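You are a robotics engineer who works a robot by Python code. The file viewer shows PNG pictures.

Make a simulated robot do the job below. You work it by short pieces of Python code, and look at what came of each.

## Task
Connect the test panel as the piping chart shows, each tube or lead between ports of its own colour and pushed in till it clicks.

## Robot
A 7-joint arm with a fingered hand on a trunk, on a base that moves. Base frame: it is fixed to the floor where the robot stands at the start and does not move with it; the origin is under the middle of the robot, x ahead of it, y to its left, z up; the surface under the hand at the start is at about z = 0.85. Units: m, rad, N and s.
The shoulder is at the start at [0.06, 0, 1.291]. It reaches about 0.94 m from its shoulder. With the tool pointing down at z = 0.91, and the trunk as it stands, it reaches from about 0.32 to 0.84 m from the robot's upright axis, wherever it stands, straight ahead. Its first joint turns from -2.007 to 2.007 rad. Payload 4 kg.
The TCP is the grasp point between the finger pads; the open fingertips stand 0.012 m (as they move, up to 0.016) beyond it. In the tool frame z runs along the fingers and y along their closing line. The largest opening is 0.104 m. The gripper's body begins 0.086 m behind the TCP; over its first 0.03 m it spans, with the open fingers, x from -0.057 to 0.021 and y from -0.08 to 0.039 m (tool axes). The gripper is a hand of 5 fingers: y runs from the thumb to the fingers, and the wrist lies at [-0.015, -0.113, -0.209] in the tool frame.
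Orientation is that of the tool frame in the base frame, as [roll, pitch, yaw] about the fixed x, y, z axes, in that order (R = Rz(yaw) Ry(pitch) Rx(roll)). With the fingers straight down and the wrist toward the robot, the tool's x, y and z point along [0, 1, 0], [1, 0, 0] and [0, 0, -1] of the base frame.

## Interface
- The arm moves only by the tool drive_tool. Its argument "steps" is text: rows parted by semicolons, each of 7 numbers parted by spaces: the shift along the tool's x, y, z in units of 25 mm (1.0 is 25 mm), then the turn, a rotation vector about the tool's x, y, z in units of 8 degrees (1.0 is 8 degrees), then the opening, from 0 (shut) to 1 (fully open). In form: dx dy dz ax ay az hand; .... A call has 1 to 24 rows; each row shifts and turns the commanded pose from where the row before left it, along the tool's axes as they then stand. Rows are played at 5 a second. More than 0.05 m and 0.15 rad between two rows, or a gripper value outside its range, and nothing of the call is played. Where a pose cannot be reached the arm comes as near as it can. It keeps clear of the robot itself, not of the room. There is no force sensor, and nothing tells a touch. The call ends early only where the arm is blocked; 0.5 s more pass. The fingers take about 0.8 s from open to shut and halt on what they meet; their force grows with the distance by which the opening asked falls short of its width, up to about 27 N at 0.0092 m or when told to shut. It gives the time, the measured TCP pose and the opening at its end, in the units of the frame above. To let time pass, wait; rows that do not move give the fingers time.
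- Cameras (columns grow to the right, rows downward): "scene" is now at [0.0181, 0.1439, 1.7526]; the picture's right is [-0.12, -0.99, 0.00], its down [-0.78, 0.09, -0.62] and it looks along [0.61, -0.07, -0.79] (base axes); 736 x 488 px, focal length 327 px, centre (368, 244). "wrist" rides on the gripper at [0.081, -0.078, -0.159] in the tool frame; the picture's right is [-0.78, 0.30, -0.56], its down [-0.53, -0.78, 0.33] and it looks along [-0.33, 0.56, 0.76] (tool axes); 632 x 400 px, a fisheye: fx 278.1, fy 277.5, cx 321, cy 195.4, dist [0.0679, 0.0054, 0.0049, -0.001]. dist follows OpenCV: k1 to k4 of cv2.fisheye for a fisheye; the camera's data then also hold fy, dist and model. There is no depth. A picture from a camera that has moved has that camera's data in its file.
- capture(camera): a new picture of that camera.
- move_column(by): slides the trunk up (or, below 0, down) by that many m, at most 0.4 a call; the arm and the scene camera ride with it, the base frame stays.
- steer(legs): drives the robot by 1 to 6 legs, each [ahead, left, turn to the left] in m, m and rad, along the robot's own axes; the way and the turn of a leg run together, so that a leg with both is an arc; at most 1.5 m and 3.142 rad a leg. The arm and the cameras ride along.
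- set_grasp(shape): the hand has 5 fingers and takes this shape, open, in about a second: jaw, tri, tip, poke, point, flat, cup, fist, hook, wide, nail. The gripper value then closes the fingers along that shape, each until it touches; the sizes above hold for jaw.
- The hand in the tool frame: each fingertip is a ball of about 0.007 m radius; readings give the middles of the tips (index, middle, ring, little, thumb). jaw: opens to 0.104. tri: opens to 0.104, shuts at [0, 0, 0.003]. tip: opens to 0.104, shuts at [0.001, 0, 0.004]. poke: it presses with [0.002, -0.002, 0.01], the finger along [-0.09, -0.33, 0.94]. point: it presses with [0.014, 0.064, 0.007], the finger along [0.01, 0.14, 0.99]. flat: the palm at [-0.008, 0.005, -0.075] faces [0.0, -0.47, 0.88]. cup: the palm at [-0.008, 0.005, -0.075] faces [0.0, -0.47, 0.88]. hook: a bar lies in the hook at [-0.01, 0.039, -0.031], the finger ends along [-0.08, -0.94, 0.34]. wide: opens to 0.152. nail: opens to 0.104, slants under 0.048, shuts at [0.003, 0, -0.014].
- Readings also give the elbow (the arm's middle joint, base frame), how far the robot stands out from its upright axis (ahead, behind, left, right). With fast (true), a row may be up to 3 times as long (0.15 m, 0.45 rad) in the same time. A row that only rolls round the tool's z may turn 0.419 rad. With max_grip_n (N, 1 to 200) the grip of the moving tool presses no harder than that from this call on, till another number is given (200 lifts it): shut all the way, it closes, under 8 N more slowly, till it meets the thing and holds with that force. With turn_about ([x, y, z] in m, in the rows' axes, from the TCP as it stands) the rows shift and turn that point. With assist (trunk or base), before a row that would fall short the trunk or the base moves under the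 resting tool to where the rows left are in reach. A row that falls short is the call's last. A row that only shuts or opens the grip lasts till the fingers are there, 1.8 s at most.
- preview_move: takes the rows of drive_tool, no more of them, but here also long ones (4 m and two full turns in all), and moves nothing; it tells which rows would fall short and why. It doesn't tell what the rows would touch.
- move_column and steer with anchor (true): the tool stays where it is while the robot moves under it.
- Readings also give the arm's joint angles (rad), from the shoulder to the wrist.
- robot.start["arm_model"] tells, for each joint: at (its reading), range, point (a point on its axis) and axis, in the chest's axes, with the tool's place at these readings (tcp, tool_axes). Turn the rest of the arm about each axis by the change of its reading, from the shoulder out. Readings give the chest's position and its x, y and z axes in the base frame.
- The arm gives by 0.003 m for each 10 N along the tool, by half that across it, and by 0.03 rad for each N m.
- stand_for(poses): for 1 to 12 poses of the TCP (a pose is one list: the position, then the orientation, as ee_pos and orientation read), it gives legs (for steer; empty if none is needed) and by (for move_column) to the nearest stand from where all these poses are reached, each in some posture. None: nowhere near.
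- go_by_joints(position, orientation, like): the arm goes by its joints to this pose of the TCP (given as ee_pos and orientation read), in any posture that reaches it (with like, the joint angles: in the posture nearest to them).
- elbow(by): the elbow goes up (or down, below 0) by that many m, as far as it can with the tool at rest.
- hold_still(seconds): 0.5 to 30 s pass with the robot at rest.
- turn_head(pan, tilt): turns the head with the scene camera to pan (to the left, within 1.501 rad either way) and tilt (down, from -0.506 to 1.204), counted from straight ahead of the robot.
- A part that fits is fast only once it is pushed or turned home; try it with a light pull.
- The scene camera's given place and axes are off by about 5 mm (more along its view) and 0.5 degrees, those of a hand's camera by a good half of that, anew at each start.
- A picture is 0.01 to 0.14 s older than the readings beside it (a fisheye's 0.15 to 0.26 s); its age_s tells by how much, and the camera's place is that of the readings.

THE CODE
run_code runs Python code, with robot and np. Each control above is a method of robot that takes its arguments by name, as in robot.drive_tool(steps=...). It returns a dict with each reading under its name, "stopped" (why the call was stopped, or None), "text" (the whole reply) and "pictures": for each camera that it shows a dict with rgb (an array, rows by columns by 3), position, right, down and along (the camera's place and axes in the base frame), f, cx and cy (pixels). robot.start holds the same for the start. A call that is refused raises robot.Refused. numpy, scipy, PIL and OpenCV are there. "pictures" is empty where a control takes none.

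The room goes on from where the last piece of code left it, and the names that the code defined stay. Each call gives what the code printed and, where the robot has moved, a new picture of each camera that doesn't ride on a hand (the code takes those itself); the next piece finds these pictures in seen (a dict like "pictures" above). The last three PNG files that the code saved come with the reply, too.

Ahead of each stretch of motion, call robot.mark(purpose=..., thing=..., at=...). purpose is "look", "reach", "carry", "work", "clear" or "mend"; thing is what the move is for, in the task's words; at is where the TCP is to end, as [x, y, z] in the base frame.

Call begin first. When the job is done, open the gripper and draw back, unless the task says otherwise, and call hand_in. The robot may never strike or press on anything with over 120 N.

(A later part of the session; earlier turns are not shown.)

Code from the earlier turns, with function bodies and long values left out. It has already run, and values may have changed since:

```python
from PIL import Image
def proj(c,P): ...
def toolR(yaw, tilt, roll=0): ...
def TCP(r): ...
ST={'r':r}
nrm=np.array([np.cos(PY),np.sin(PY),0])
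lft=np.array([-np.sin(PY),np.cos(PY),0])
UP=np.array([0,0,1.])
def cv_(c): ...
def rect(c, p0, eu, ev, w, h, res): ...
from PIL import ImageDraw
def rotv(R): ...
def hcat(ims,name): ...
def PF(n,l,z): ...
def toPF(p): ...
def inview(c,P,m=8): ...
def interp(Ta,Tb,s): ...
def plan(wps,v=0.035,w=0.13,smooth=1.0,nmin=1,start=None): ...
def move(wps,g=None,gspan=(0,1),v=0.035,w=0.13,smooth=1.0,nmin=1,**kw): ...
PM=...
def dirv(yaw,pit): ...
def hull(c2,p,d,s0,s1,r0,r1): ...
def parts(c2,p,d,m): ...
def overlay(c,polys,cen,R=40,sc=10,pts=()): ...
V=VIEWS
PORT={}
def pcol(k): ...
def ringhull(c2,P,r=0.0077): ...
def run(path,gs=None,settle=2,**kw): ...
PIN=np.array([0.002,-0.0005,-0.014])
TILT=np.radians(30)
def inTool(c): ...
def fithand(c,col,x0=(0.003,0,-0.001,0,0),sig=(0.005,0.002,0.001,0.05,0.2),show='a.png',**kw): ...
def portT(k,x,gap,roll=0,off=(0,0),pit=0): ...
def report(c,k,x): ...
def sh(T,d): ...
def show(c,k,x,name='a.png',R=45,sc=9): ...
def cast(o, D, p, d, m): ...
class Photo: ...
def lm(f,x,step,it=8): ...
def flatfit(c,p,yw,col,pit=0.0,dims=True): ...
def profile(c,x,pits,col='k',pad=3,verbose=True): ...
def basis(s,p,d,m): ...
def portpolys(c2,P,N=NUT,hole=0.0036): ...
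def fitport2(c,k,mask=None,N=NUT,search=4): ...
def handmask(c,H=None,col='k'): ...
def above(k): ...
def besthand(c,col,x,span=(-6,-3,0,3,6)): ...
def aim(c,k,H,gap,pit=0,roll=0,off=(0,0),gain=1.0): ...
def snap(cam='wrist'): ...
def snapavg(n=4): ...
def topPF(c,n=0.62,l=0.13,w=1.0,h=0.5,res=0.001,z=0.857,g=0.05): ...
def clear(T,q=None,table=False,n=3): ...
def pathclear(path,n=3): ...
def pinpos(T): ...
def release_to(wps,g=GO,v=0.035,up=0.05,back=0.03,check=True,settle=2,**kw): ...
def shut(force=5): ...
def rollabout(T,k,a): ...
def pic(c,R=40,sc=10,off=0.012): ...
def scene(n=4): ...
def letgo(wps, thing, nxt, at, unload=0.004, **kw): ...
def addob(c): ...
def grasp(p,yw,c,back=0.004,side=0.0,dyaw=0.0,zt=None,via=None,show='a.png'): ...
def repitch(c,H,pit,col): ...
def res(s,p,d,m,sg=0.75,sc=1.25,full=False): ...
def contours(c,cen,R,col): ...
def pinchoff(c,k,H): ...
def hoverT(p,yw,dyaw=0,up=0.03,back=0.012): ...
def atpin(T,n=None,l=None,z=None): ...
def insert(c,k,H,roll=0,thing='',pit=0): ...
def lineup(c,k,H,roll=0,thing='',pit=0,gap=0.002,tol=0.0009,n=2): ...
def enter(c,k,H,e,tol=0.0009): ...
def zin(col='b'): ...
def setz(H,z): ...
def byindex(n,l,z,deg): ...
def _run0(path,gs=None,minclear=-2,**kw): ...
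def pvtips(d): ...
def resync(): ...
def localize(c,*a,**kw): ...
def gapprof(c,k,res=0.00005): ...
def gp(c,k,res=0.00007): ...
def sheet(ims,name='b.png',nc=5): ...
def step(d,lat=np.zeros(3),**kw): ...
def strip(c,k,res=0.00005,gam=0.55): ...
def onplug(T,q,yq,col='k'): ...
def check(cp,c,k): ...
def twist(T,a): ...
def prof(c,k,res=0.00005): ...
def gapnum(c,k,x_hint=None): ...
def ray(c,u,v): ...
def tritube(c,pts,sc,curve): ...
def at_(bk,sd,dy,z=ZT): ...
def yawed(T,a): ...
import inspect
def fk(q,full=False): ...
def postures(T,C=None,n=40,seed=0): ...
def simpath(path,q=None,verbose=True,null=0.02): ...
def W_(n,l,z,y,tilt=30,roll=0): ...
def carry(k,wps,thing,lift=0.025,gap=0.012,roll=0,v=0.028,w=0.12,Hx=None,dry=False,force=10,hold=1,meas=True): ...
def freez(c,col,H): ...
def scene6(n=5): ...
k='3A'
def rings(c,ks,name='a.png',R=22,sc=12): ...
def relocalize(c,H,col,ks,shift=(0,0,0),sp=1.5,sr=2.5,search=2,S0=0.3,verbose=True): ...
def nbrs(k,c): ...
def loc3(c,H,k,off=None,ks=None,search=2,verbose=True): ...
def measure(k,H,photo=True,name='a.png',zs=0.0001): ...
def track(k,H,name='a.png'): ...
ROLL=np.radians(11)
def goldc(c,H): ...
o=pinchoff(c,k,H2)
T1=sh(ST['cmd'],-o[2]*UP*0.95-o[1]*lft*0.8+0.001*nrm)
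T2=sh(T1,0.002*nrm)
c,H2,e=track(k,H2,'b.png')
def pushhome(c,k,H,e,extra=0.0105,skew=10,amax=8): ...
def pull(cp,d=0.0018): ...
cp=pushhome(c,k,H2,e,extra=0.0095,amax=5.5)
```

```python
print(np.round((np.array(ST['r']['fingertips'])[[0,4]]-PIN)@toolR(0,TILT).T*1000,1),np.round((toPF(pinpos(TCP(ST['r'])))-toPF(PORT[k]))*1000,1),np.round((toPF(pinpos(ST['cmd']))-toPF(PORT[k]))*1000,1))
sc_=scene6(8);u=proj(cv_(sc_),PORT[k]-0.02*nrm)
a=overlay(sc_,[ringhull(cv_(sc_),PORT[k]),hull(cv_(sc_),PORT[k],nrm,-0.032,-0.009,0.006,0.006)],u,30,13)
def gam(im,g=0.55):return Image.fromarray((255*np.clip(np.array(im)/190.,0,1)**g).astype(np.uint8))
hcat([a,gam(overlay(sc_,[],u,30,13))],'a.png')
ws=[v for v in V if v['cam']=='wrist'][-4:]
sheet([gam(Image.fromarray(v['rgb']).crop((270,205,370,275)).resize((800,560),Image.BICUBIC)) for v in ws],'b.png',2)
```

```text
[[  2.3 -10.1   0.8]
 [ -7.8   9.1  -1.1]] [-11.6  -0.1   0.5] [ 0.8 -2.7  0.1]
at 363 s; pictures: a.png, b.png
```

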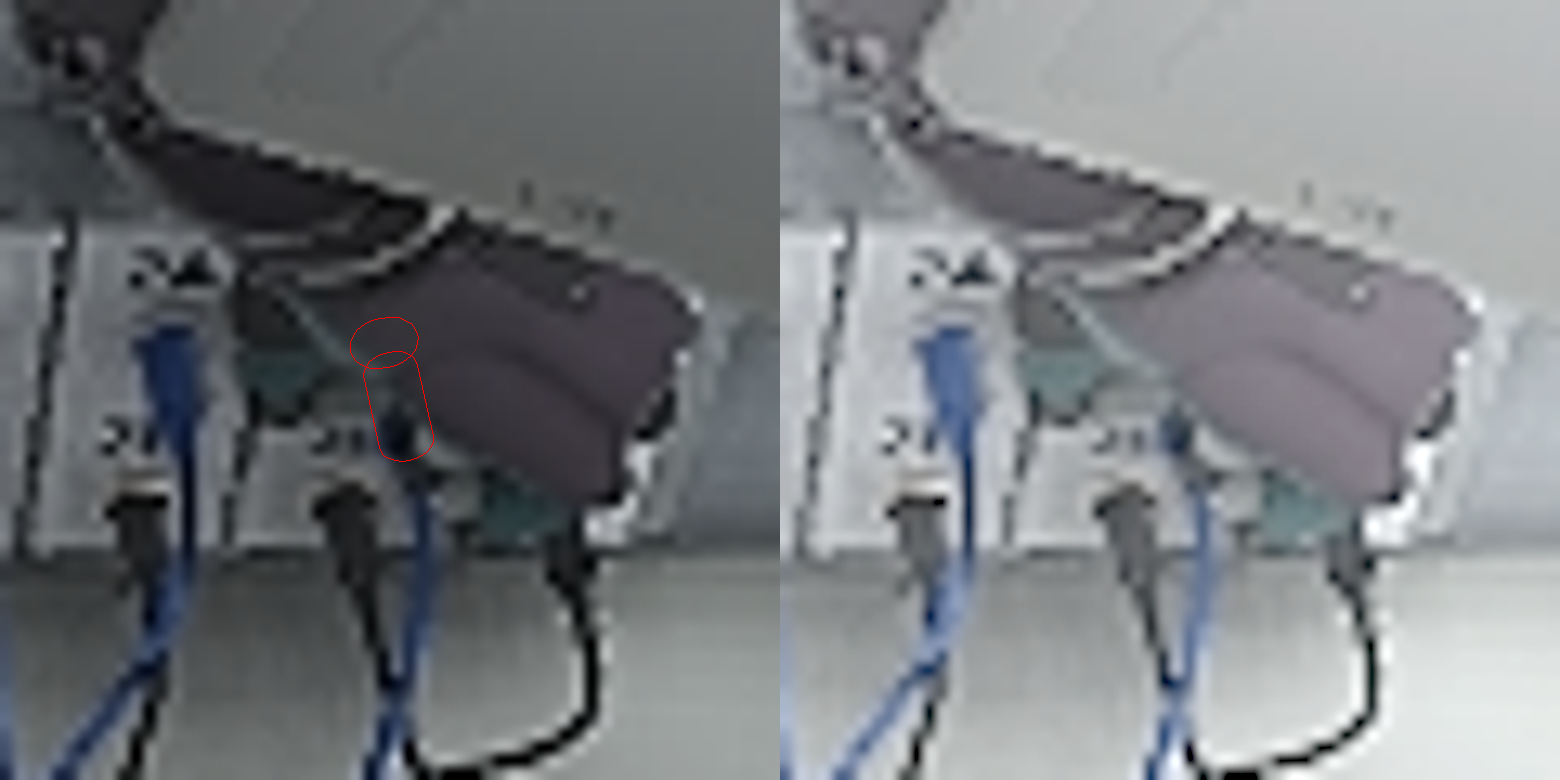

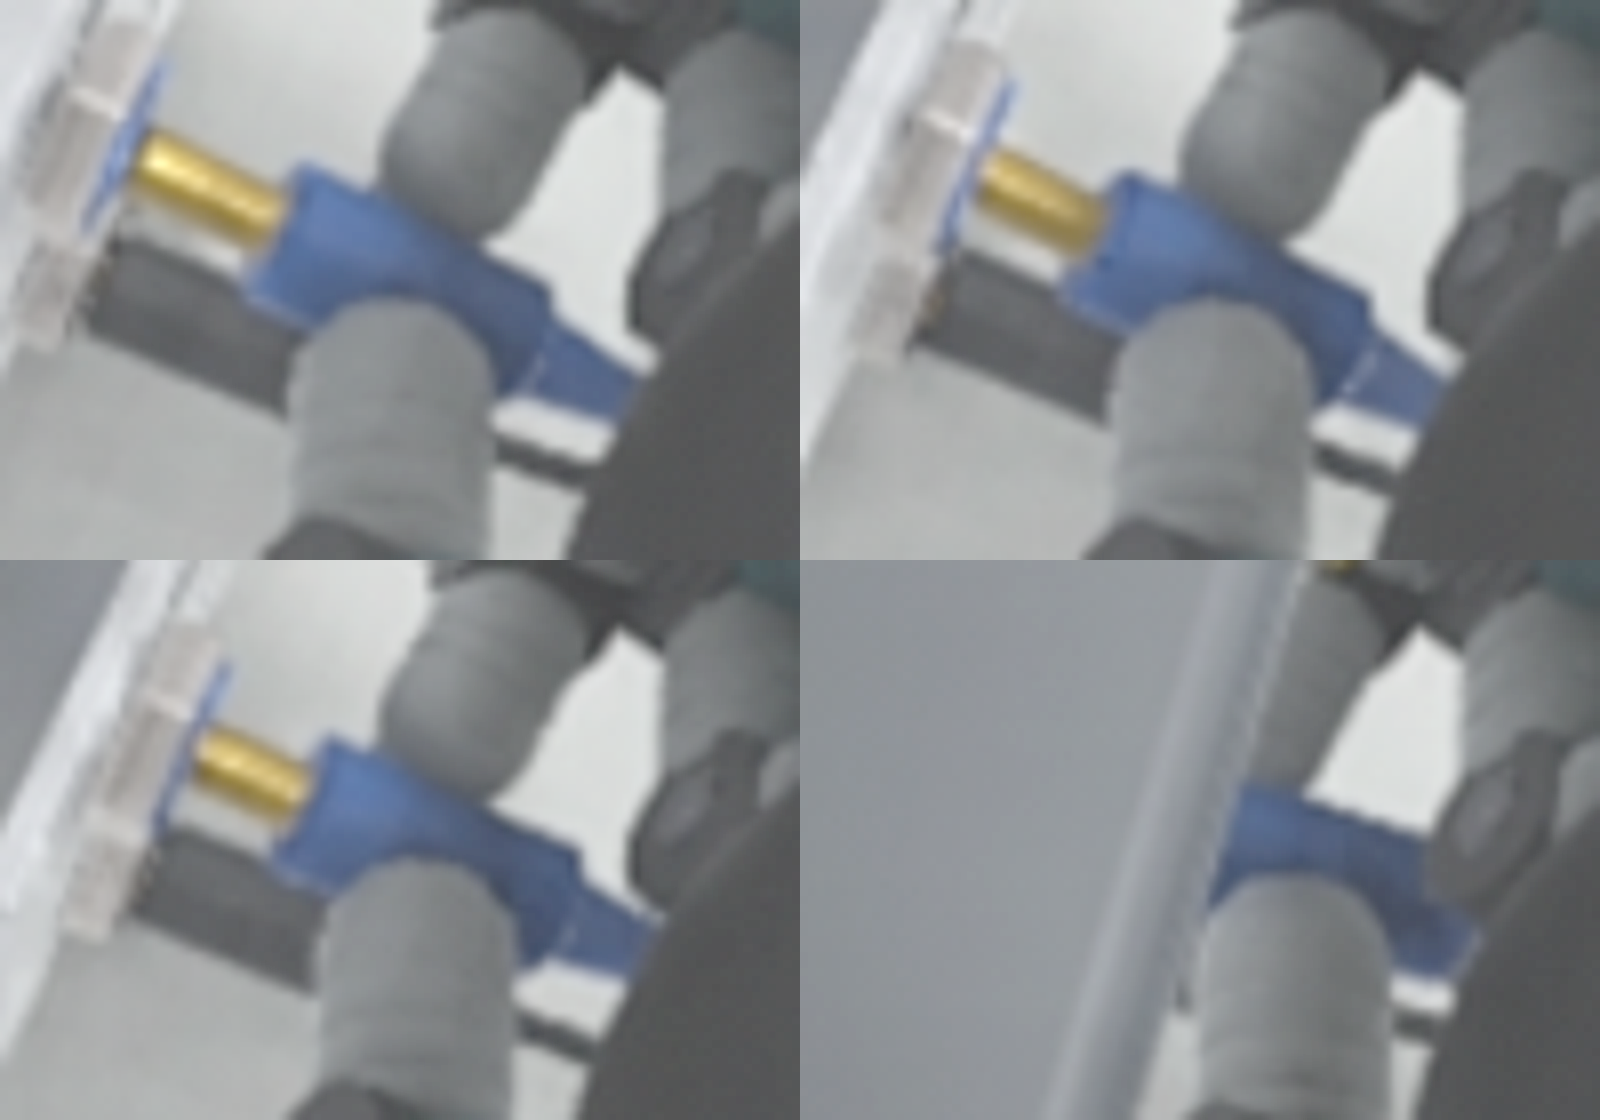

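```python
robot.mark(purpose='mend',thing='blue plug into 3A',at=sh(ST['cmd'],-0.02*nrm)[:3,3].tolist())
def tips():return np.round((np.array(ST['r']['fingertips'])[[0,4]]-PIN)@toolR(0,TILT).T*1000,1).tolist()
def where():return 'read',np.round((toPF(pinpos(TCP(ST['r'])))-toPF(PORT[k]))*1000,1).tolist(),'cmd',np.round((toPF(pinpos(ST['cmd']))-toPF(PORT[k]))*1000,1).tolist(),'tips',tips()
T1=sh(ST['cmd'],-0.0125*nrm+0.0018*lft)
run(plan([T1],v=0.005),minclear=-9,settle=0);print(where())
run([T1,T1],max_grip_n=1,settle=1);print(where())
c=snapavg(4);gam(Image.fromarray(c['rgb']).crop((260,195,380,285)).resize((960,720),Image.BICUBIC)).save('a.png')
```

```text
t 363.6 tcp [0.8067 0.0565 0.9574] err mm [-2.1  0.8  0.8] deg [-0.04  0.24 -0.06] open 0.0052 q [ 0.66  1.25  1.05  1.32  1.45 -1.26 -0.59] stopped None
('read', [-13.8, -0.3, 0.9], 'cmd', [-11.7, -0.9, 0.1], 'tips', [[2.1, -9.9, -0.2], [-5.2, 9.8, -0.4]])
t 364.7 tcp [0.8064 0.0558 0.9584] err mm [-2.4  0.1  1.8] deg [-0.01  0.12 -0.04] open 0.0066 q [ 0.67  1.25  1.05  1.32  1.45 -1.26 -0.59] stopped None
('read', [-14.1, -1.0, 1.9], 'cmd', [-11.7, -0.9, 0.1], 'tips', [[1.7, -10.6, 0.5], [-3.6, 11.1, 1.0]])
at 365 s; pictures: scene, a.png
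```

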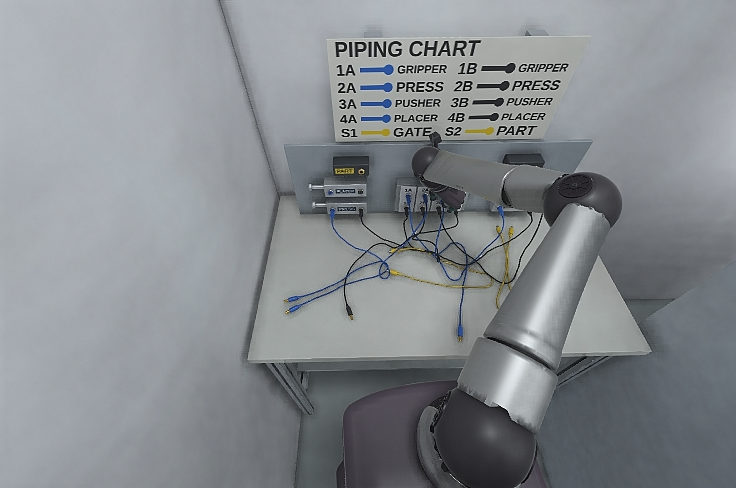

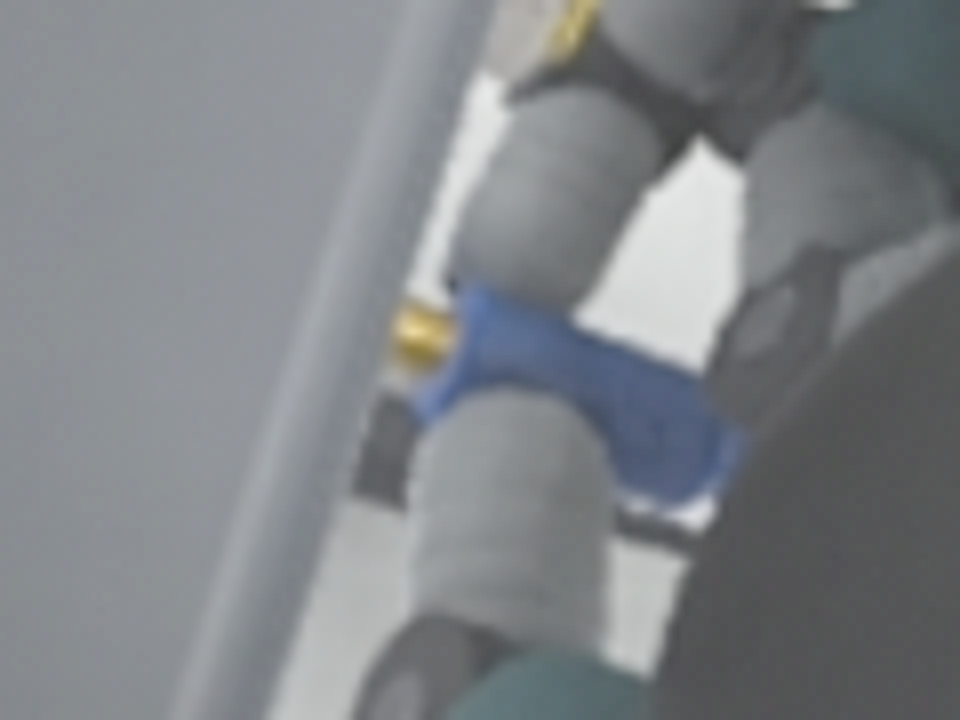

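```python
c=snapavg(8)
x0=np.array([-0.007,0.0005,-0.001,np.radians(2),np.radians(12)])
for z in (-0.001,-0.0025,-0.004):
    x0[2]=z;x=fithand(c,'b',x0=x0,sig=(0.005,0.003,0.0001,0.2,0.15),gates=(6,3,2,1.2),show=None);x[2]=z
    try:xb=besthand(c,'b',x)
    except Exception as ex:print(ex);xb=x
    c.pop('d',None);report(c,k,xb)
ci=cv_(inTool(c));cen=proj(ci,x[:3]+[0.005,0,0]);ims=[]
for pt in (10,16,22):
    y=xb.copy();pf=y[:3]+0.0115*dirv(y[3],y[4]);d=dirv(y[3]+(np.radians(pt)-y[4])*0.47,np.radians(pt))
    cg=dict(c);cg['rgb']=np.array(gam(Image.fromarray(c['rgb'])));ims.append(overlay(cg,parts(ci,pf-0.0115*d,d,PM['t']),cen,27,10))
hcat(ims,'a.png')
```

```text
in hand mm [-4.6  2.  -1. ] yaw,pitch [-5.4  6.2] sd [0.3 0.1 0.1] [2.  3.9] tip [19.1 -0.2  1.6] [(26, 101)] tips [[1.7, -10.6, 0.5], [-3.6, 11.1, 1.0]]
photo {0: 1.0, 3: 0.0, 6: 5.0, 9: 15.0, 12: 22.0} -> mm [-4.8  1.5 -1. ] yaw,pitch [-4.9  3.8]
tip rel. port (n,l,z) mm [ 5.4 -1.  -0.5] dir yaw,pitch [-7.1 -6. ] seen-cmd [-2.2  1.1  1.8] [-0.11  0.18 -0.03]
in hand mm [-4.5  1.3 -2.5] yaw,pitch [-5.5  6.3] sd [0.1 0.1 0.1] [1.1 2. ] tip [19.2 -1.   0.1] [(26, 100)] tips [[1.7, -10.6, 0.5], [-3.6, 11.1, 1.0]]
photo {0: 2.0, 3: 0.0, 6: 3.0, 9: 12.0, 12: 16.0} -> mm [-4.7  0.8 -2.5] yaw,pitch [-4.9  4.3]
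tip rel. port (n,l,z) mm [ 5.3 -1.4 -1.9] dir yaw,pitch [-7.2 -5.4] seen-cmd [-2.2  1.1  1.8] [-0.11  0.18 -0.03]
in hand mm [-4.3  0.5 -4. ] yaw,pitch [-4.9  6.8] sd [0.1 0.1 0.1] [1.1 2.1] tip [19.3 -1.5 -1.2] [(28, 100)] tips [[1.7, -10.6, 0.5], [-3.6, 11.1, 1.0]]
photo {-11: 2.0, -8: 0.0, -5: 8.0, -2: 12.0, 1: 14.0} -> mm [-4.6 -1.  -4. ] yaw,pitch [-7.7 -6.7]
tip rel. port (n,l,z) mm [ 4.1 -3.1 -8.4] dir yaw,pitch [ -8.  -16.8] seen-cmd [-2.2  1.1  1.8] [-0.11  0.18 -0.03]
at 365 s; pictures: a.png
```

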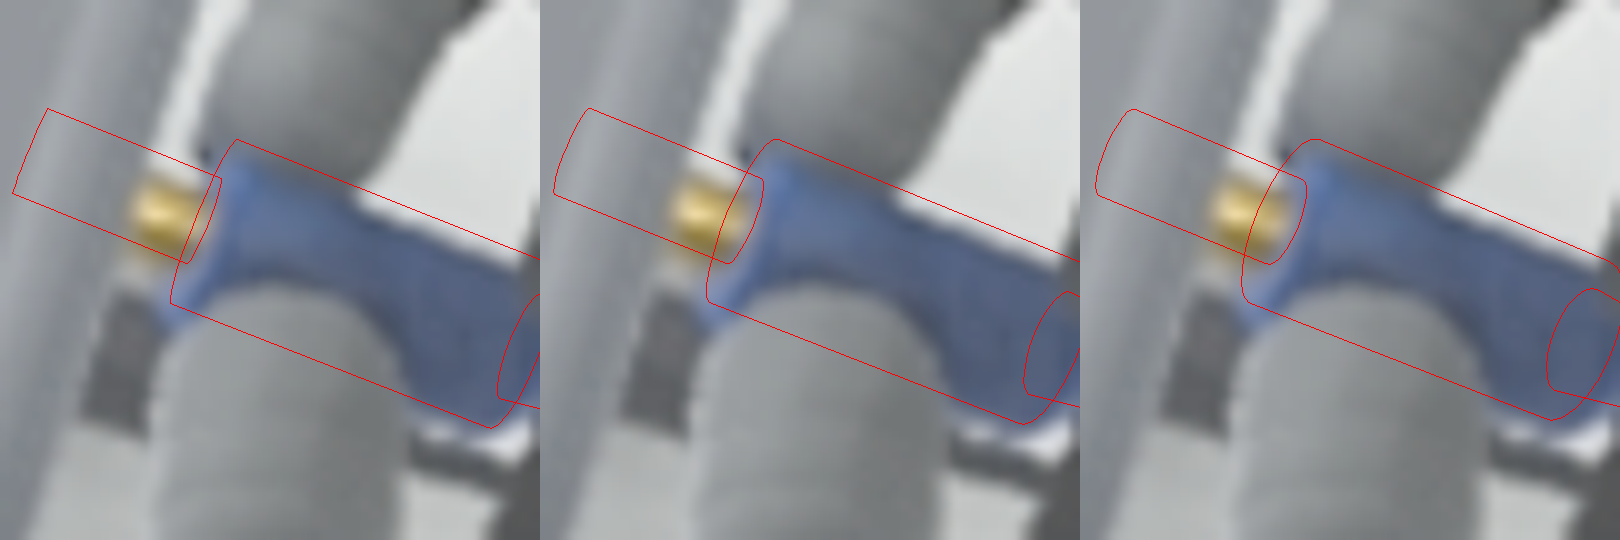

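```python
Hn=np.array([0.0035,0.0015,-0.0007,np.radians(5),np.radians(2)])
Tn=sh(portT(k,Hn,-0.0058,roll=ROLL),PF(0.001,-0.001,-0.0018))
print(np.round((toPF(pinpos(Tn))-toPF(PORT[k]))*1000,1),np.degrees(rotv(Tn[:3,:3]@ST['cmd'][:3,:3].T)),clear(Tn))
Tm=interp(ST['cmd'],Tn,0.45);Tm=sh(Tm,(pinpos(ST['cmd'])*0.55+pinpos(Tn)*0.45)-pinpos(Tm))
run(plan([Tm],v=0.004,w=0.04),max_grip_n=1);print(where())
c=snapavg(4);localize(c,Hn,'b',only=[k],verbose=True)
hcat([gam(Image.fromarray(c['rgb']).crop((260,195,380,285)).resize((800,600),Image.BICUBIC)),strip(c,k)],'a.png')
```

```text
[-21.2  -2.3  -1.2] [-1.2544 -5.5883 -3.0432] [(7, 'plug2A', 'tIP'), (17, 'valve', 'tIP'), (26, 'vbase', 'tIP')]
t 365.6 tcp [0.8048 0.0553 0.9578] err mm [-0.3  0.1  1.6] deg [-0.23  0.17 -0.08] open 0.0067 q [ 0.67  1.24  1.04  1.37  1.42 -1.25 -0.5 ] stopped None
('read', [-16.3, -1.4, 1.1], 'cmd', [-16.0, -1.5, -0.5], 'tips', [[1.3, -10.2, -1.0], [0.4, 12.3, 1.1]])
loc [ 1.  -0.7  0.9  0.2  1.9 -1.1] {'3A': [0.1, 0.0]}
at 366 s; pictures: scene, a.png
```

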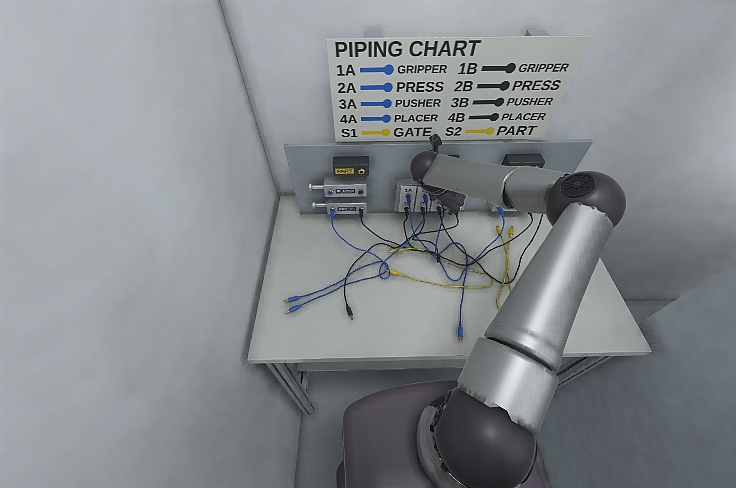

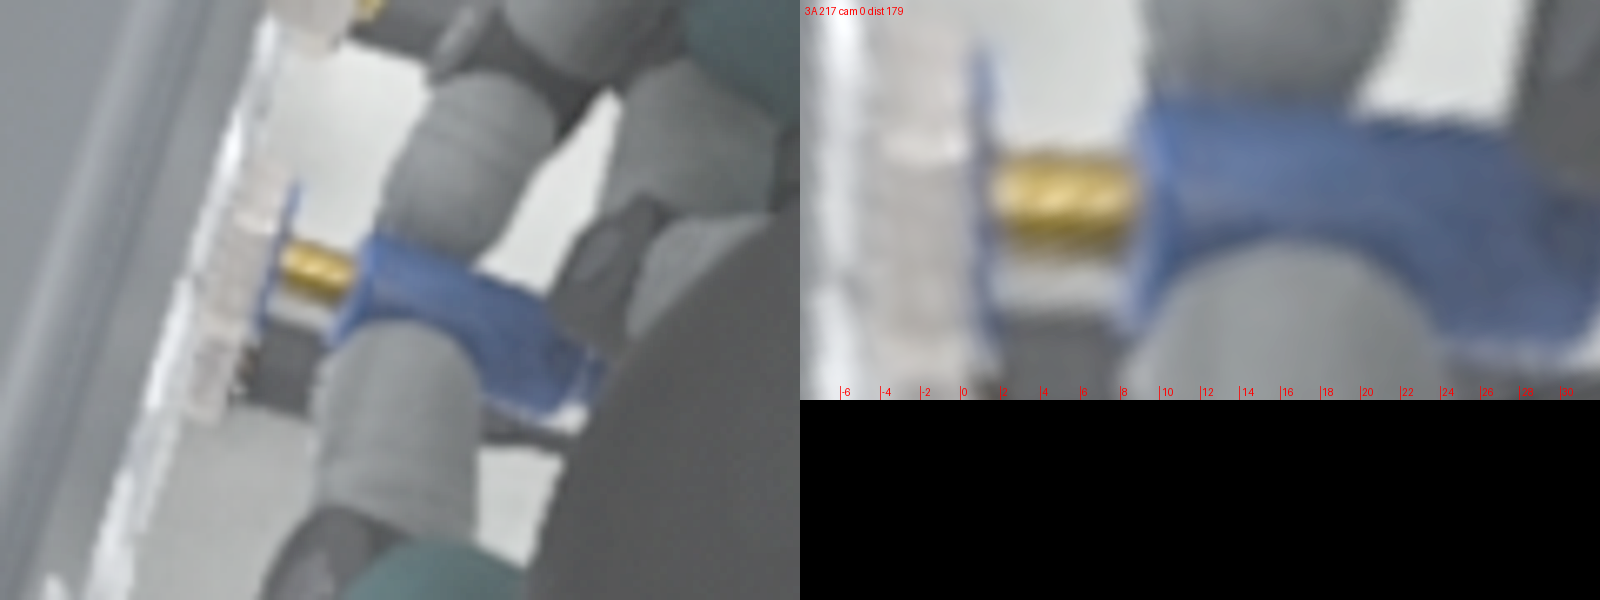

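```python
Tn=sh(Tn,PF(-0.0015,0.0008,-0.0005))
run(plan([Tn],v=0.004,w=0.04),max_grip_n=1);print(where())
c=snapavg(6);ST['seenoff']=np.array([0.0002,0.0005,0.0008]);loc3(c,Hn,k)
hcat([gam(Image.fromarray(c['rgb']).crop((260,195,380,285)).resize((800,600),Image.BICUBIC)),strip(c,k)],'b.png')
x=fithand(c,'b',x0=(0.003,0.0015,-0.001,0.03,0.12),sig=(0.005,0.003,0.0001,0.2,0.02),gates=(6,3,2,1.2),show=None);e=report(c,k,x);show(c,k,x)
```

```text
t 366.7 tcp [0.7981 0.0567 0.9567] err mm [-1.1  1.2  1.5] deg [0.32 0.02 0.24] open 0.0067 q [ 0.69  1.23  1.02  1.44  1.37 -1.23 -0.39] stopped None
('read', [-23.9, -0.5, -0.2], 'cmd', [-22.7, -1.5, -1.7], 'tips', [[1.3, -10.2, -1.0], [0.4, 12.3, 1.1]])
loc [ 1.1  0.7  0.2  0.1  0.1 -1.2] {'3A': ([-0.1, 0.0], 0.43), '4A': ([0.2, -0.2], 0.47), 'S1': ([0.5, 0.1], 0.76), 'S2': ([-0.2, 0.0], 0.73)}
in hand mm [ 4.9  1.1 -1. ] yaw,pitch [3.2 5.6] sd [0.1 0.1 0.1] [0.6 0.9] tip [28.6  2.5  1.3] [(48, 146)] tips [[1.3, -10.2, -1.0], [0.4, 12.3, 1.1]]
tip rel. port (n,l,z) mm [ 4.9 -0.2 -0.6] dir yaw,pitch [-2.2  3.1] seen-cmd [-1.6  1.4  0.8] [0.16 0.02 0.2 ]
at 367 s; pictures: scene, b.png, a.png
```

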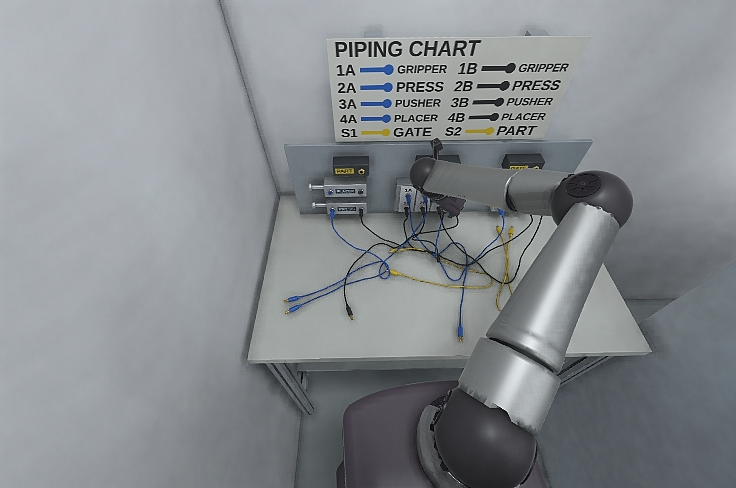

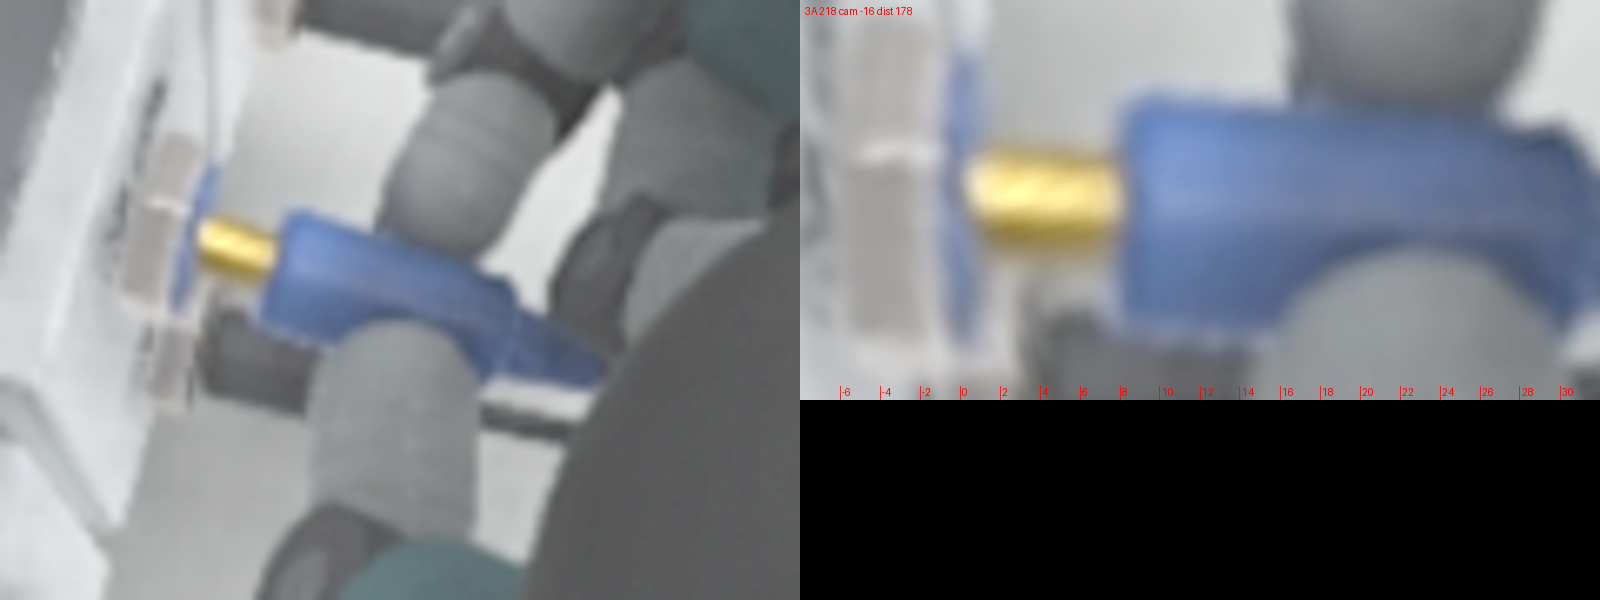

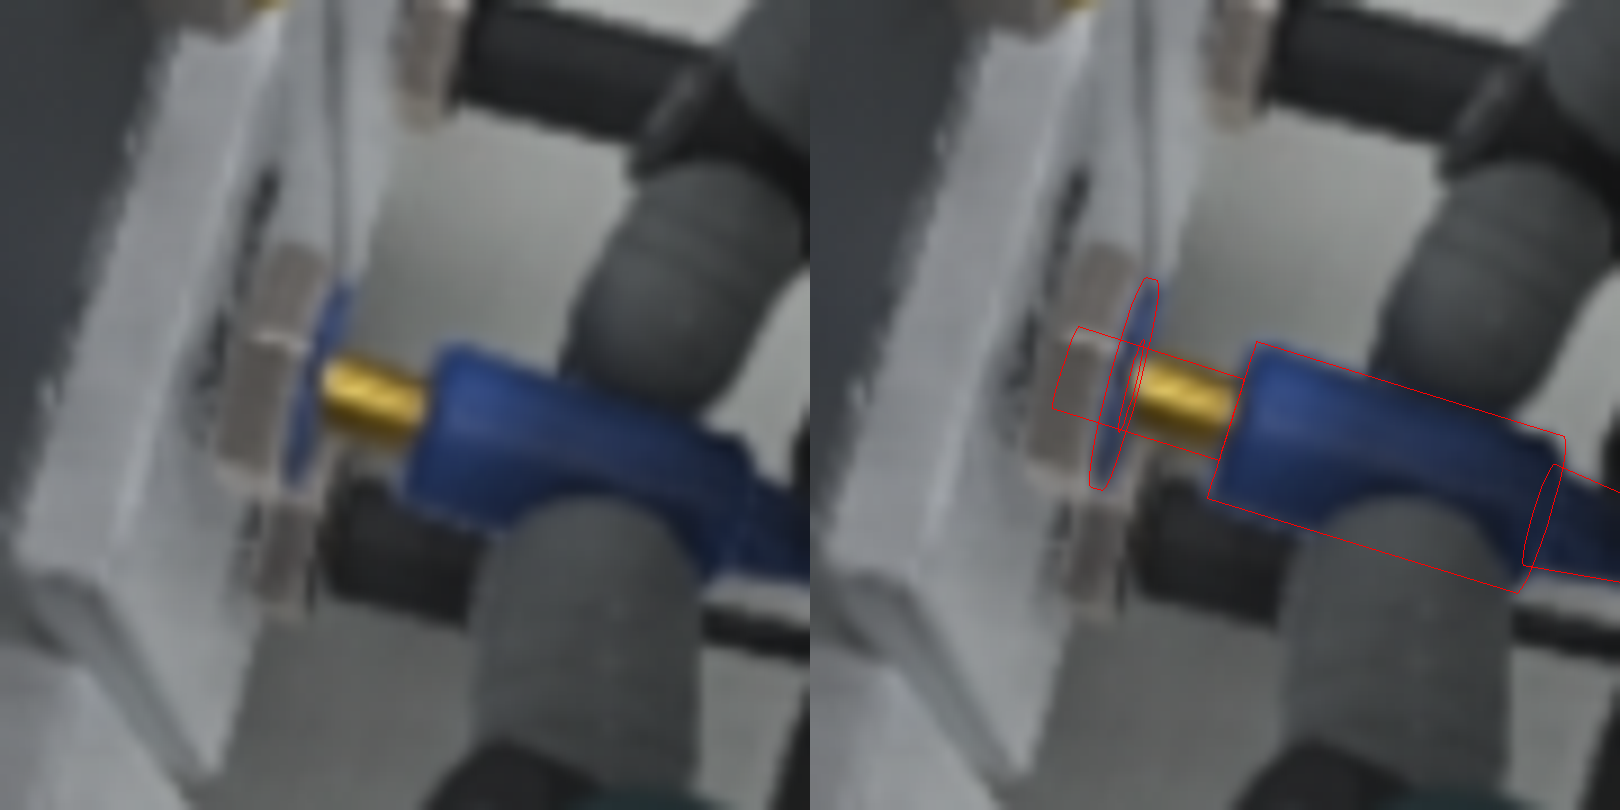

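```python
H2=x
run([ST['cmd']],settle=0,max_grip_n=200)
cp=pushhome(c,k,H2,e,extra=0.0105,skew=11);print(where(),ST['off'])
```

```text
t 367.5 tcp [0.7985 0.0575 0.9576] err mm [-0.7  2.   2.4] deg [0.32 0.03 0.36] open 0.0052 q [ 0.69  1.23  1.02  1.44  1.37 -1.23 -0.39] stopped None
pinch off [-2.   1.  -1.9] push 0.01796965932837338 turn -7.762867453655286 off -0.0017293962832725081
real clear [(6, 'valve', 'tIP'), (7, 'plug2A', 'tIP'), (14, 'vbase', 'tIP')]
t 370.4 tcp [0.8086 0.0542 0.957 ] err mm [-8.6  1.3  0.2] deg [-0.22  0.15 -0.35] open 0.004 q [ 0.62  1.26  1.01  1.32  1.42 -1.32 -0.33] stopped None
push lag 8.7
('read', [-13.4, -1.3, 0.1], 'cmd', [-4.7, -1.9, -0.1], 'tips', [[0.5, -9.3, 0.9], [-9.4, 8.1, -0.3]]) -0.0017293962832725081
at 370 s; pictures: scene, b.png
```

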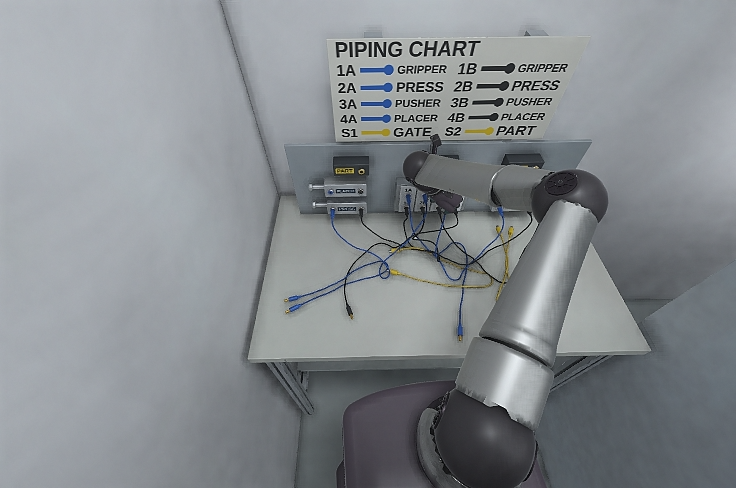

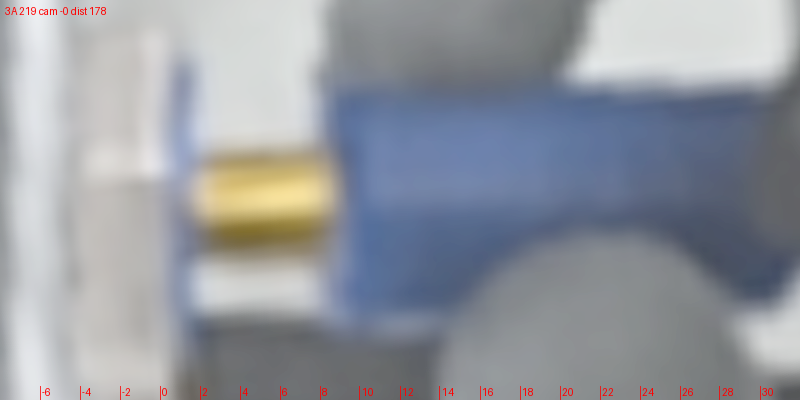

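```python
Tbase=sh(ST['cmd'],-0.0015*nrm);seq=[strip(cp,k)]
def rock(pts,n=2,settle=1):
    P=[sh(Tbase,PF(*(np.array(q_)*1e-3))) for q_ in pts];path=[];a=ST['cmd']
    for b in P:path+=[interp(a,b,(i+1)/n) for i in range(n)];a=b
    run(path,settle=settle,minclear=-9);c=snapavg(4);localize(c,H2,pcol(k),only=[k],verbose=False);seq.append(strip(c,k));sheet(seq[-4:],'b.png',2);print(where());return c
c=rock([(0,0.8,2.8)],n=3)
```

```text
t 371.3 tcp [0.8082 0.0546 0.9581] err mm [-7.6  0.7 -1.5] deg [-0.03  0.07 -0.48] open 0.0038 q [ 0.61  1.25  1.01  1.32  1.42 -1.32 -0.33] stopped None
('read', [-13.8, -0.9, 1.2], 'cmd', [-6.2, -1.1, 2.7], 'tips', [[2.4, -9.5, 0.0], [-8.7, 8.8, -1.3]])
at 371 s; pictures: scene, b.png
```

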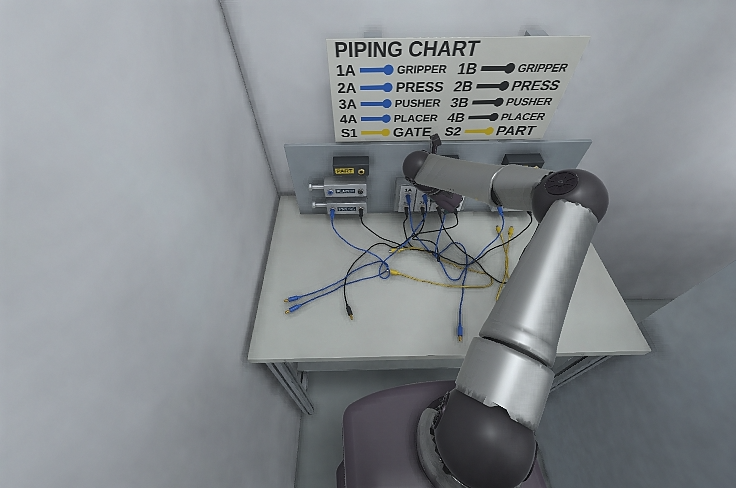

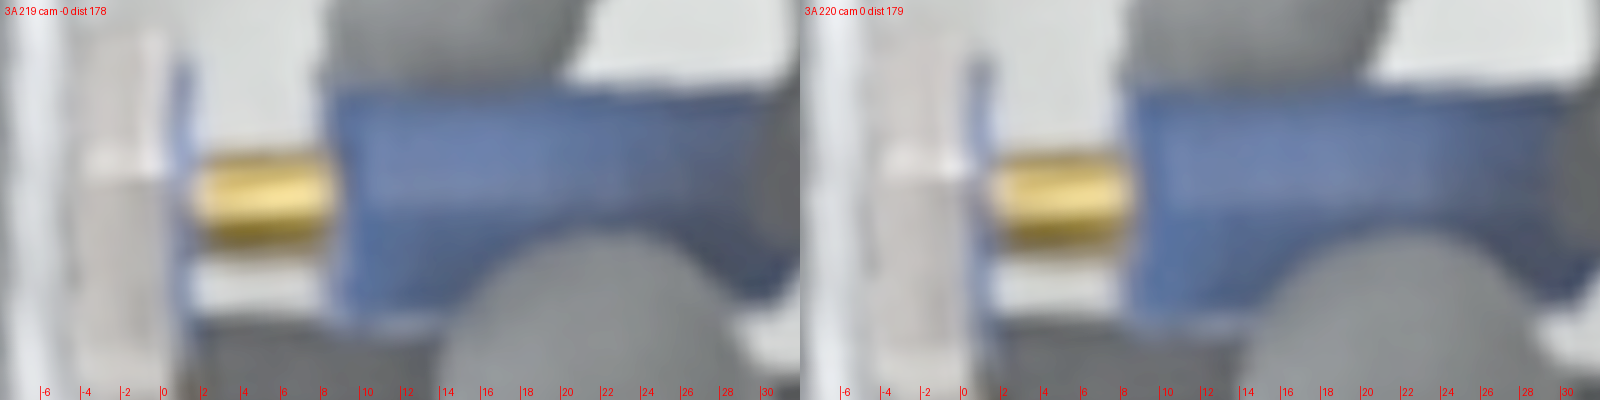

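```python
c=rock([(0,1.8,0.3),(0.5,3.8,0)],n=2)
```

```text
t 372.5 tcp [0.8083 0.0547 0.9577] err mm [-8.2 -2.1  0.9] deg [-0.19  0.08 -0.5 ] open 0.0039 q [ 0.61  1.26  1.01  1.32  1.42 -1.32 -0.33] stopped None
('read', [-13.7, -0.8, 0.8], 'cmd', [-5.7, 1.9, -0.1], 'tips', [[2.0, -9.8, 0.8], [-8.7, 8.8, -1.3]])
at 373 s; pictures: scene, b.png
```

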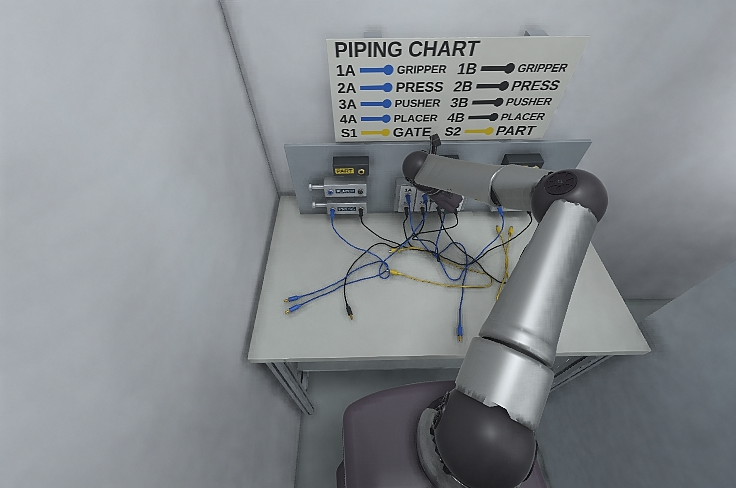

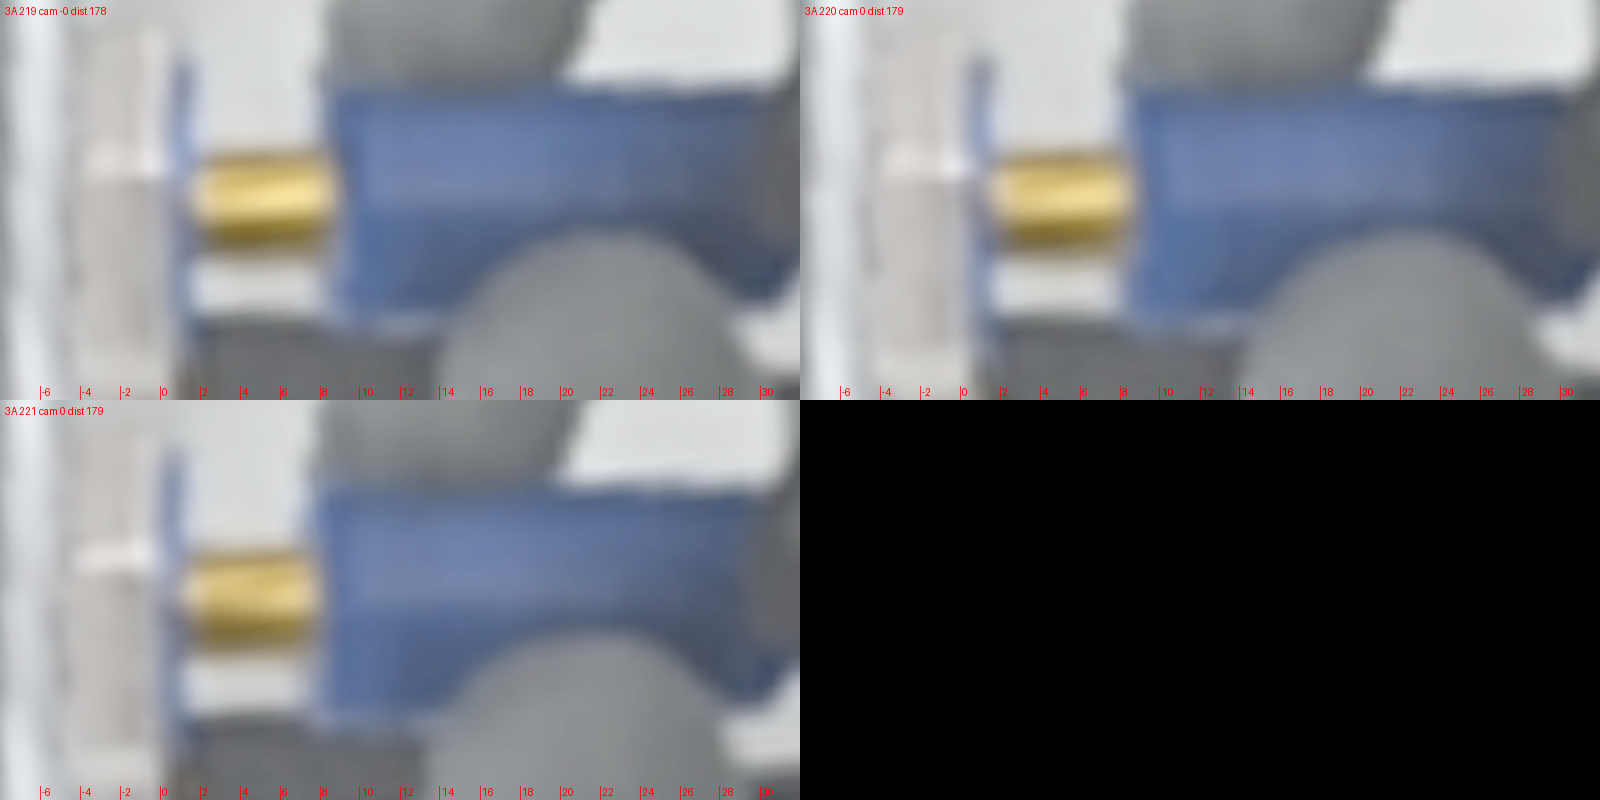

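```python
gam(Image.fromarray(c['rgb']).crop((230,130,470,370)).resize((1200,1200),Image.BICUBIC),0.6).save('a.png')
sc_=scene6(8);u=proj(cv_(sc_),PORT[k]-0.03*nrm)
gam(overlay(sc_,[],u,50,11),0.7).save('b.png')
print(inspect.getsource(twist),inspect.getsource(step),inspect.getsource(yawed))
```

```text
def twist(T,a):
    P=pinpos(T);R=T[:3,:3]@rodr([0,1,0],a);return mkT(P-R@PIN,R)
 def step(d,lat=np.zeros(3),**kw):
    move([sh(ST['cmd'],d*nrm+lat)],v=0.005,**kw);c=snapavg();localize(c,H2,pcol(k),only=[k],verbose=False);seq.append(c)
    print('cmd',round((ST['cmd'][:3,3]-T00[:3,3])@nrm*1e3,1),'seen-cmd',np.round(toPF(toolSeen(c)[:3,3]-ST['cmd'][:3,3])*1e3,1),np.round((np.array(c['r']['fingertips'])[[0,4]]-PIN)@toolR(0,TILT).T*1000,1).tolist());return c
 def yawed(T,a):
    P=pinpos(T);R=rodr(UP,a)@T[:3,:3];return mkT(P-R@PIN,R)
at 373 s; pictures: a.png, b.png
```

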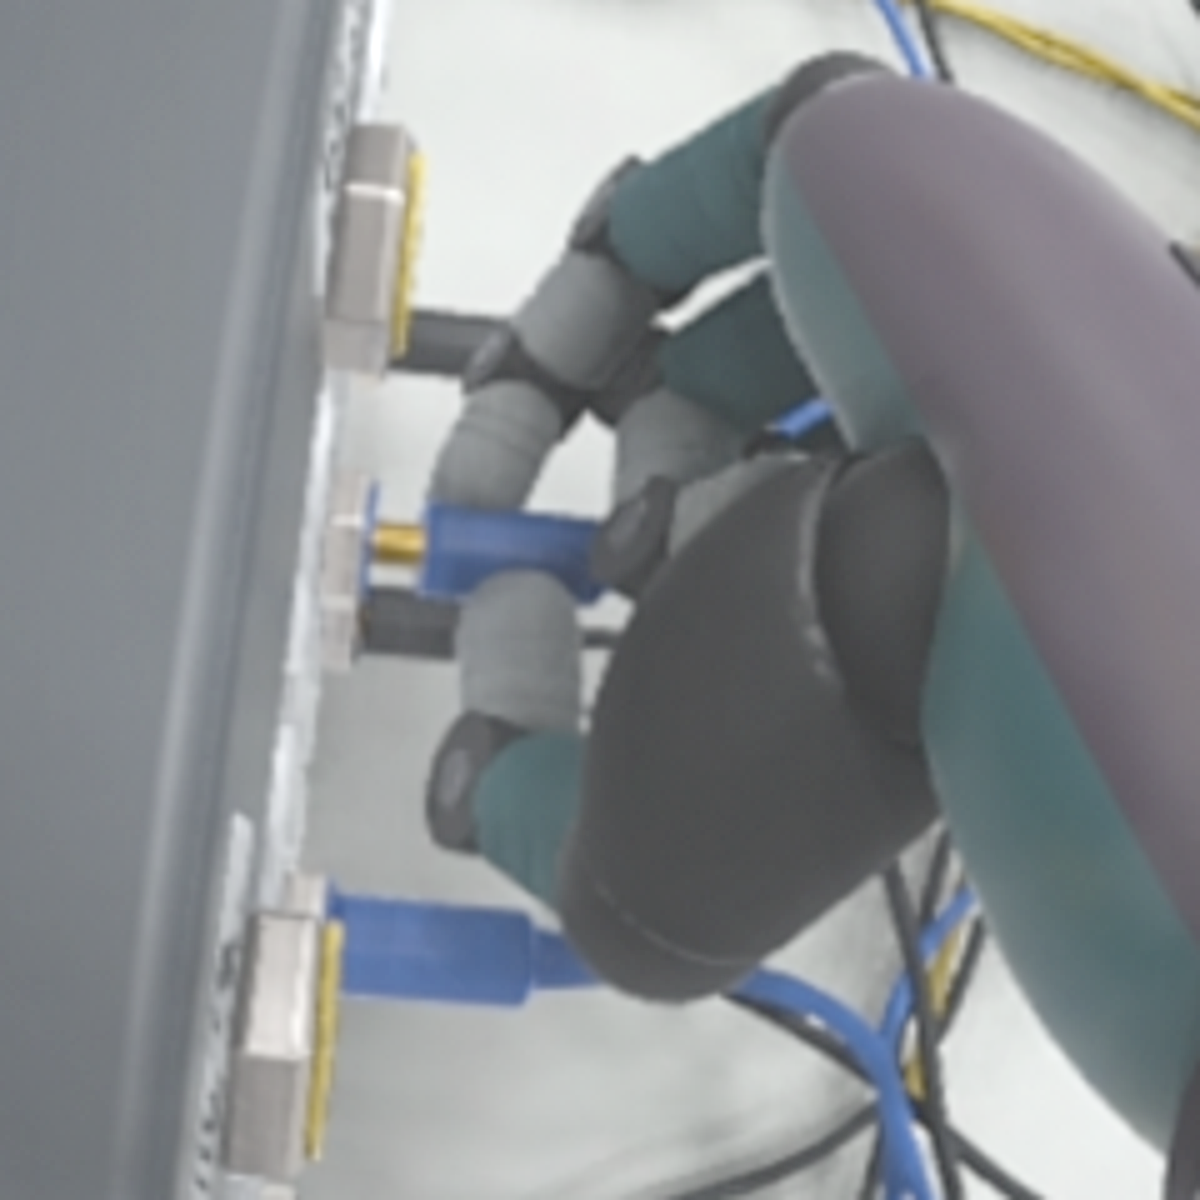

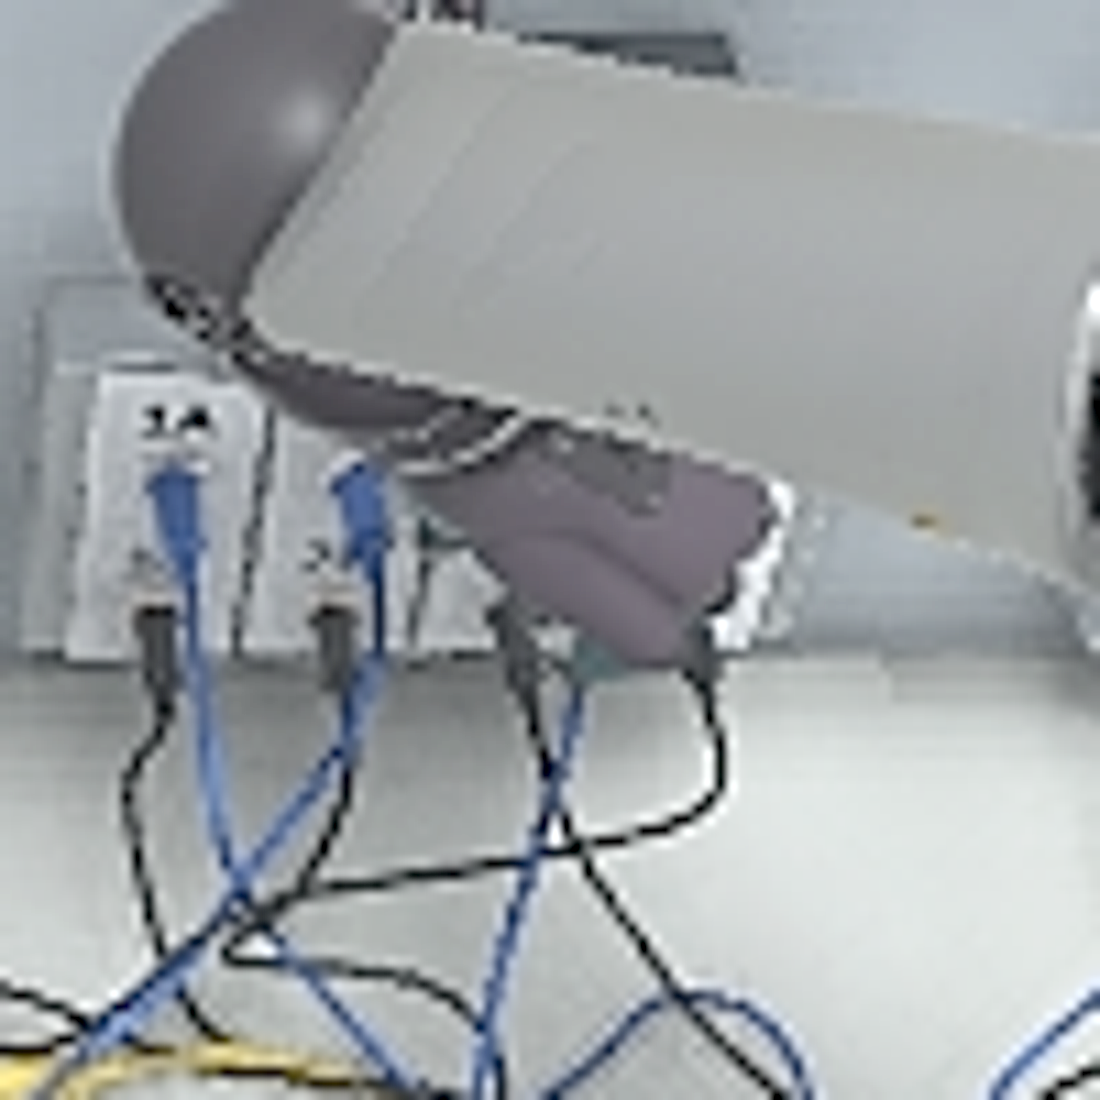

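```python
cand=[]
for v in V:
    if v['cam']!='wrist':continue
    c2=cv_(v);d=c2['position']-PORT['3A'];r=np.linalg.norm(d)
    if inview(v,PORT['3A'],12):cand.append((round(float(-(d@nrm)/r/r),2),v['id'],round(float(-(d@nrm)/r),2),round(float(r),3)))
cand.sort(reverse=True);print(cand[:14])
byid={v['id']:v for v in V};ims=[]
for _,i,_,_ in cand[:6]:
    v=byid[i];im=Image.fromarray(rect(v,(PORT['2A']+PORT['3B'])/2,-lft,-UP,0.2,0.085,0.00025));ImageDraw.Draw(im).text((3,3),str(i),fill=(255,0,0));ims.append(im)
sheet(ims,'a.png',2)
```

```text
[(9.39, 41, 0.77, 0.082), (6.53, 40, 0.77, 0.118), (5.59, 53, 0.56, 0.101), (3.93, 115, 0.9, 0.23), (3.74, 114, 0.89, 0.238), (3.53, 116, 0.87, 0.245), (3.35, 73, 0.9, 0.269), (3.26, 69, 0.85, 0.261), (3.13, 72, 0.83, 0.265), (3.05, 117, 0.78, 0.255), (3.03, 70, 0.69, 0.228), (2.84, 75, 0.81, 0.287), (2.75, 78, 0.68, 0.247), (2.63, 77, 0.66, 0.249)]
at 373 s; pictures: a.png
```

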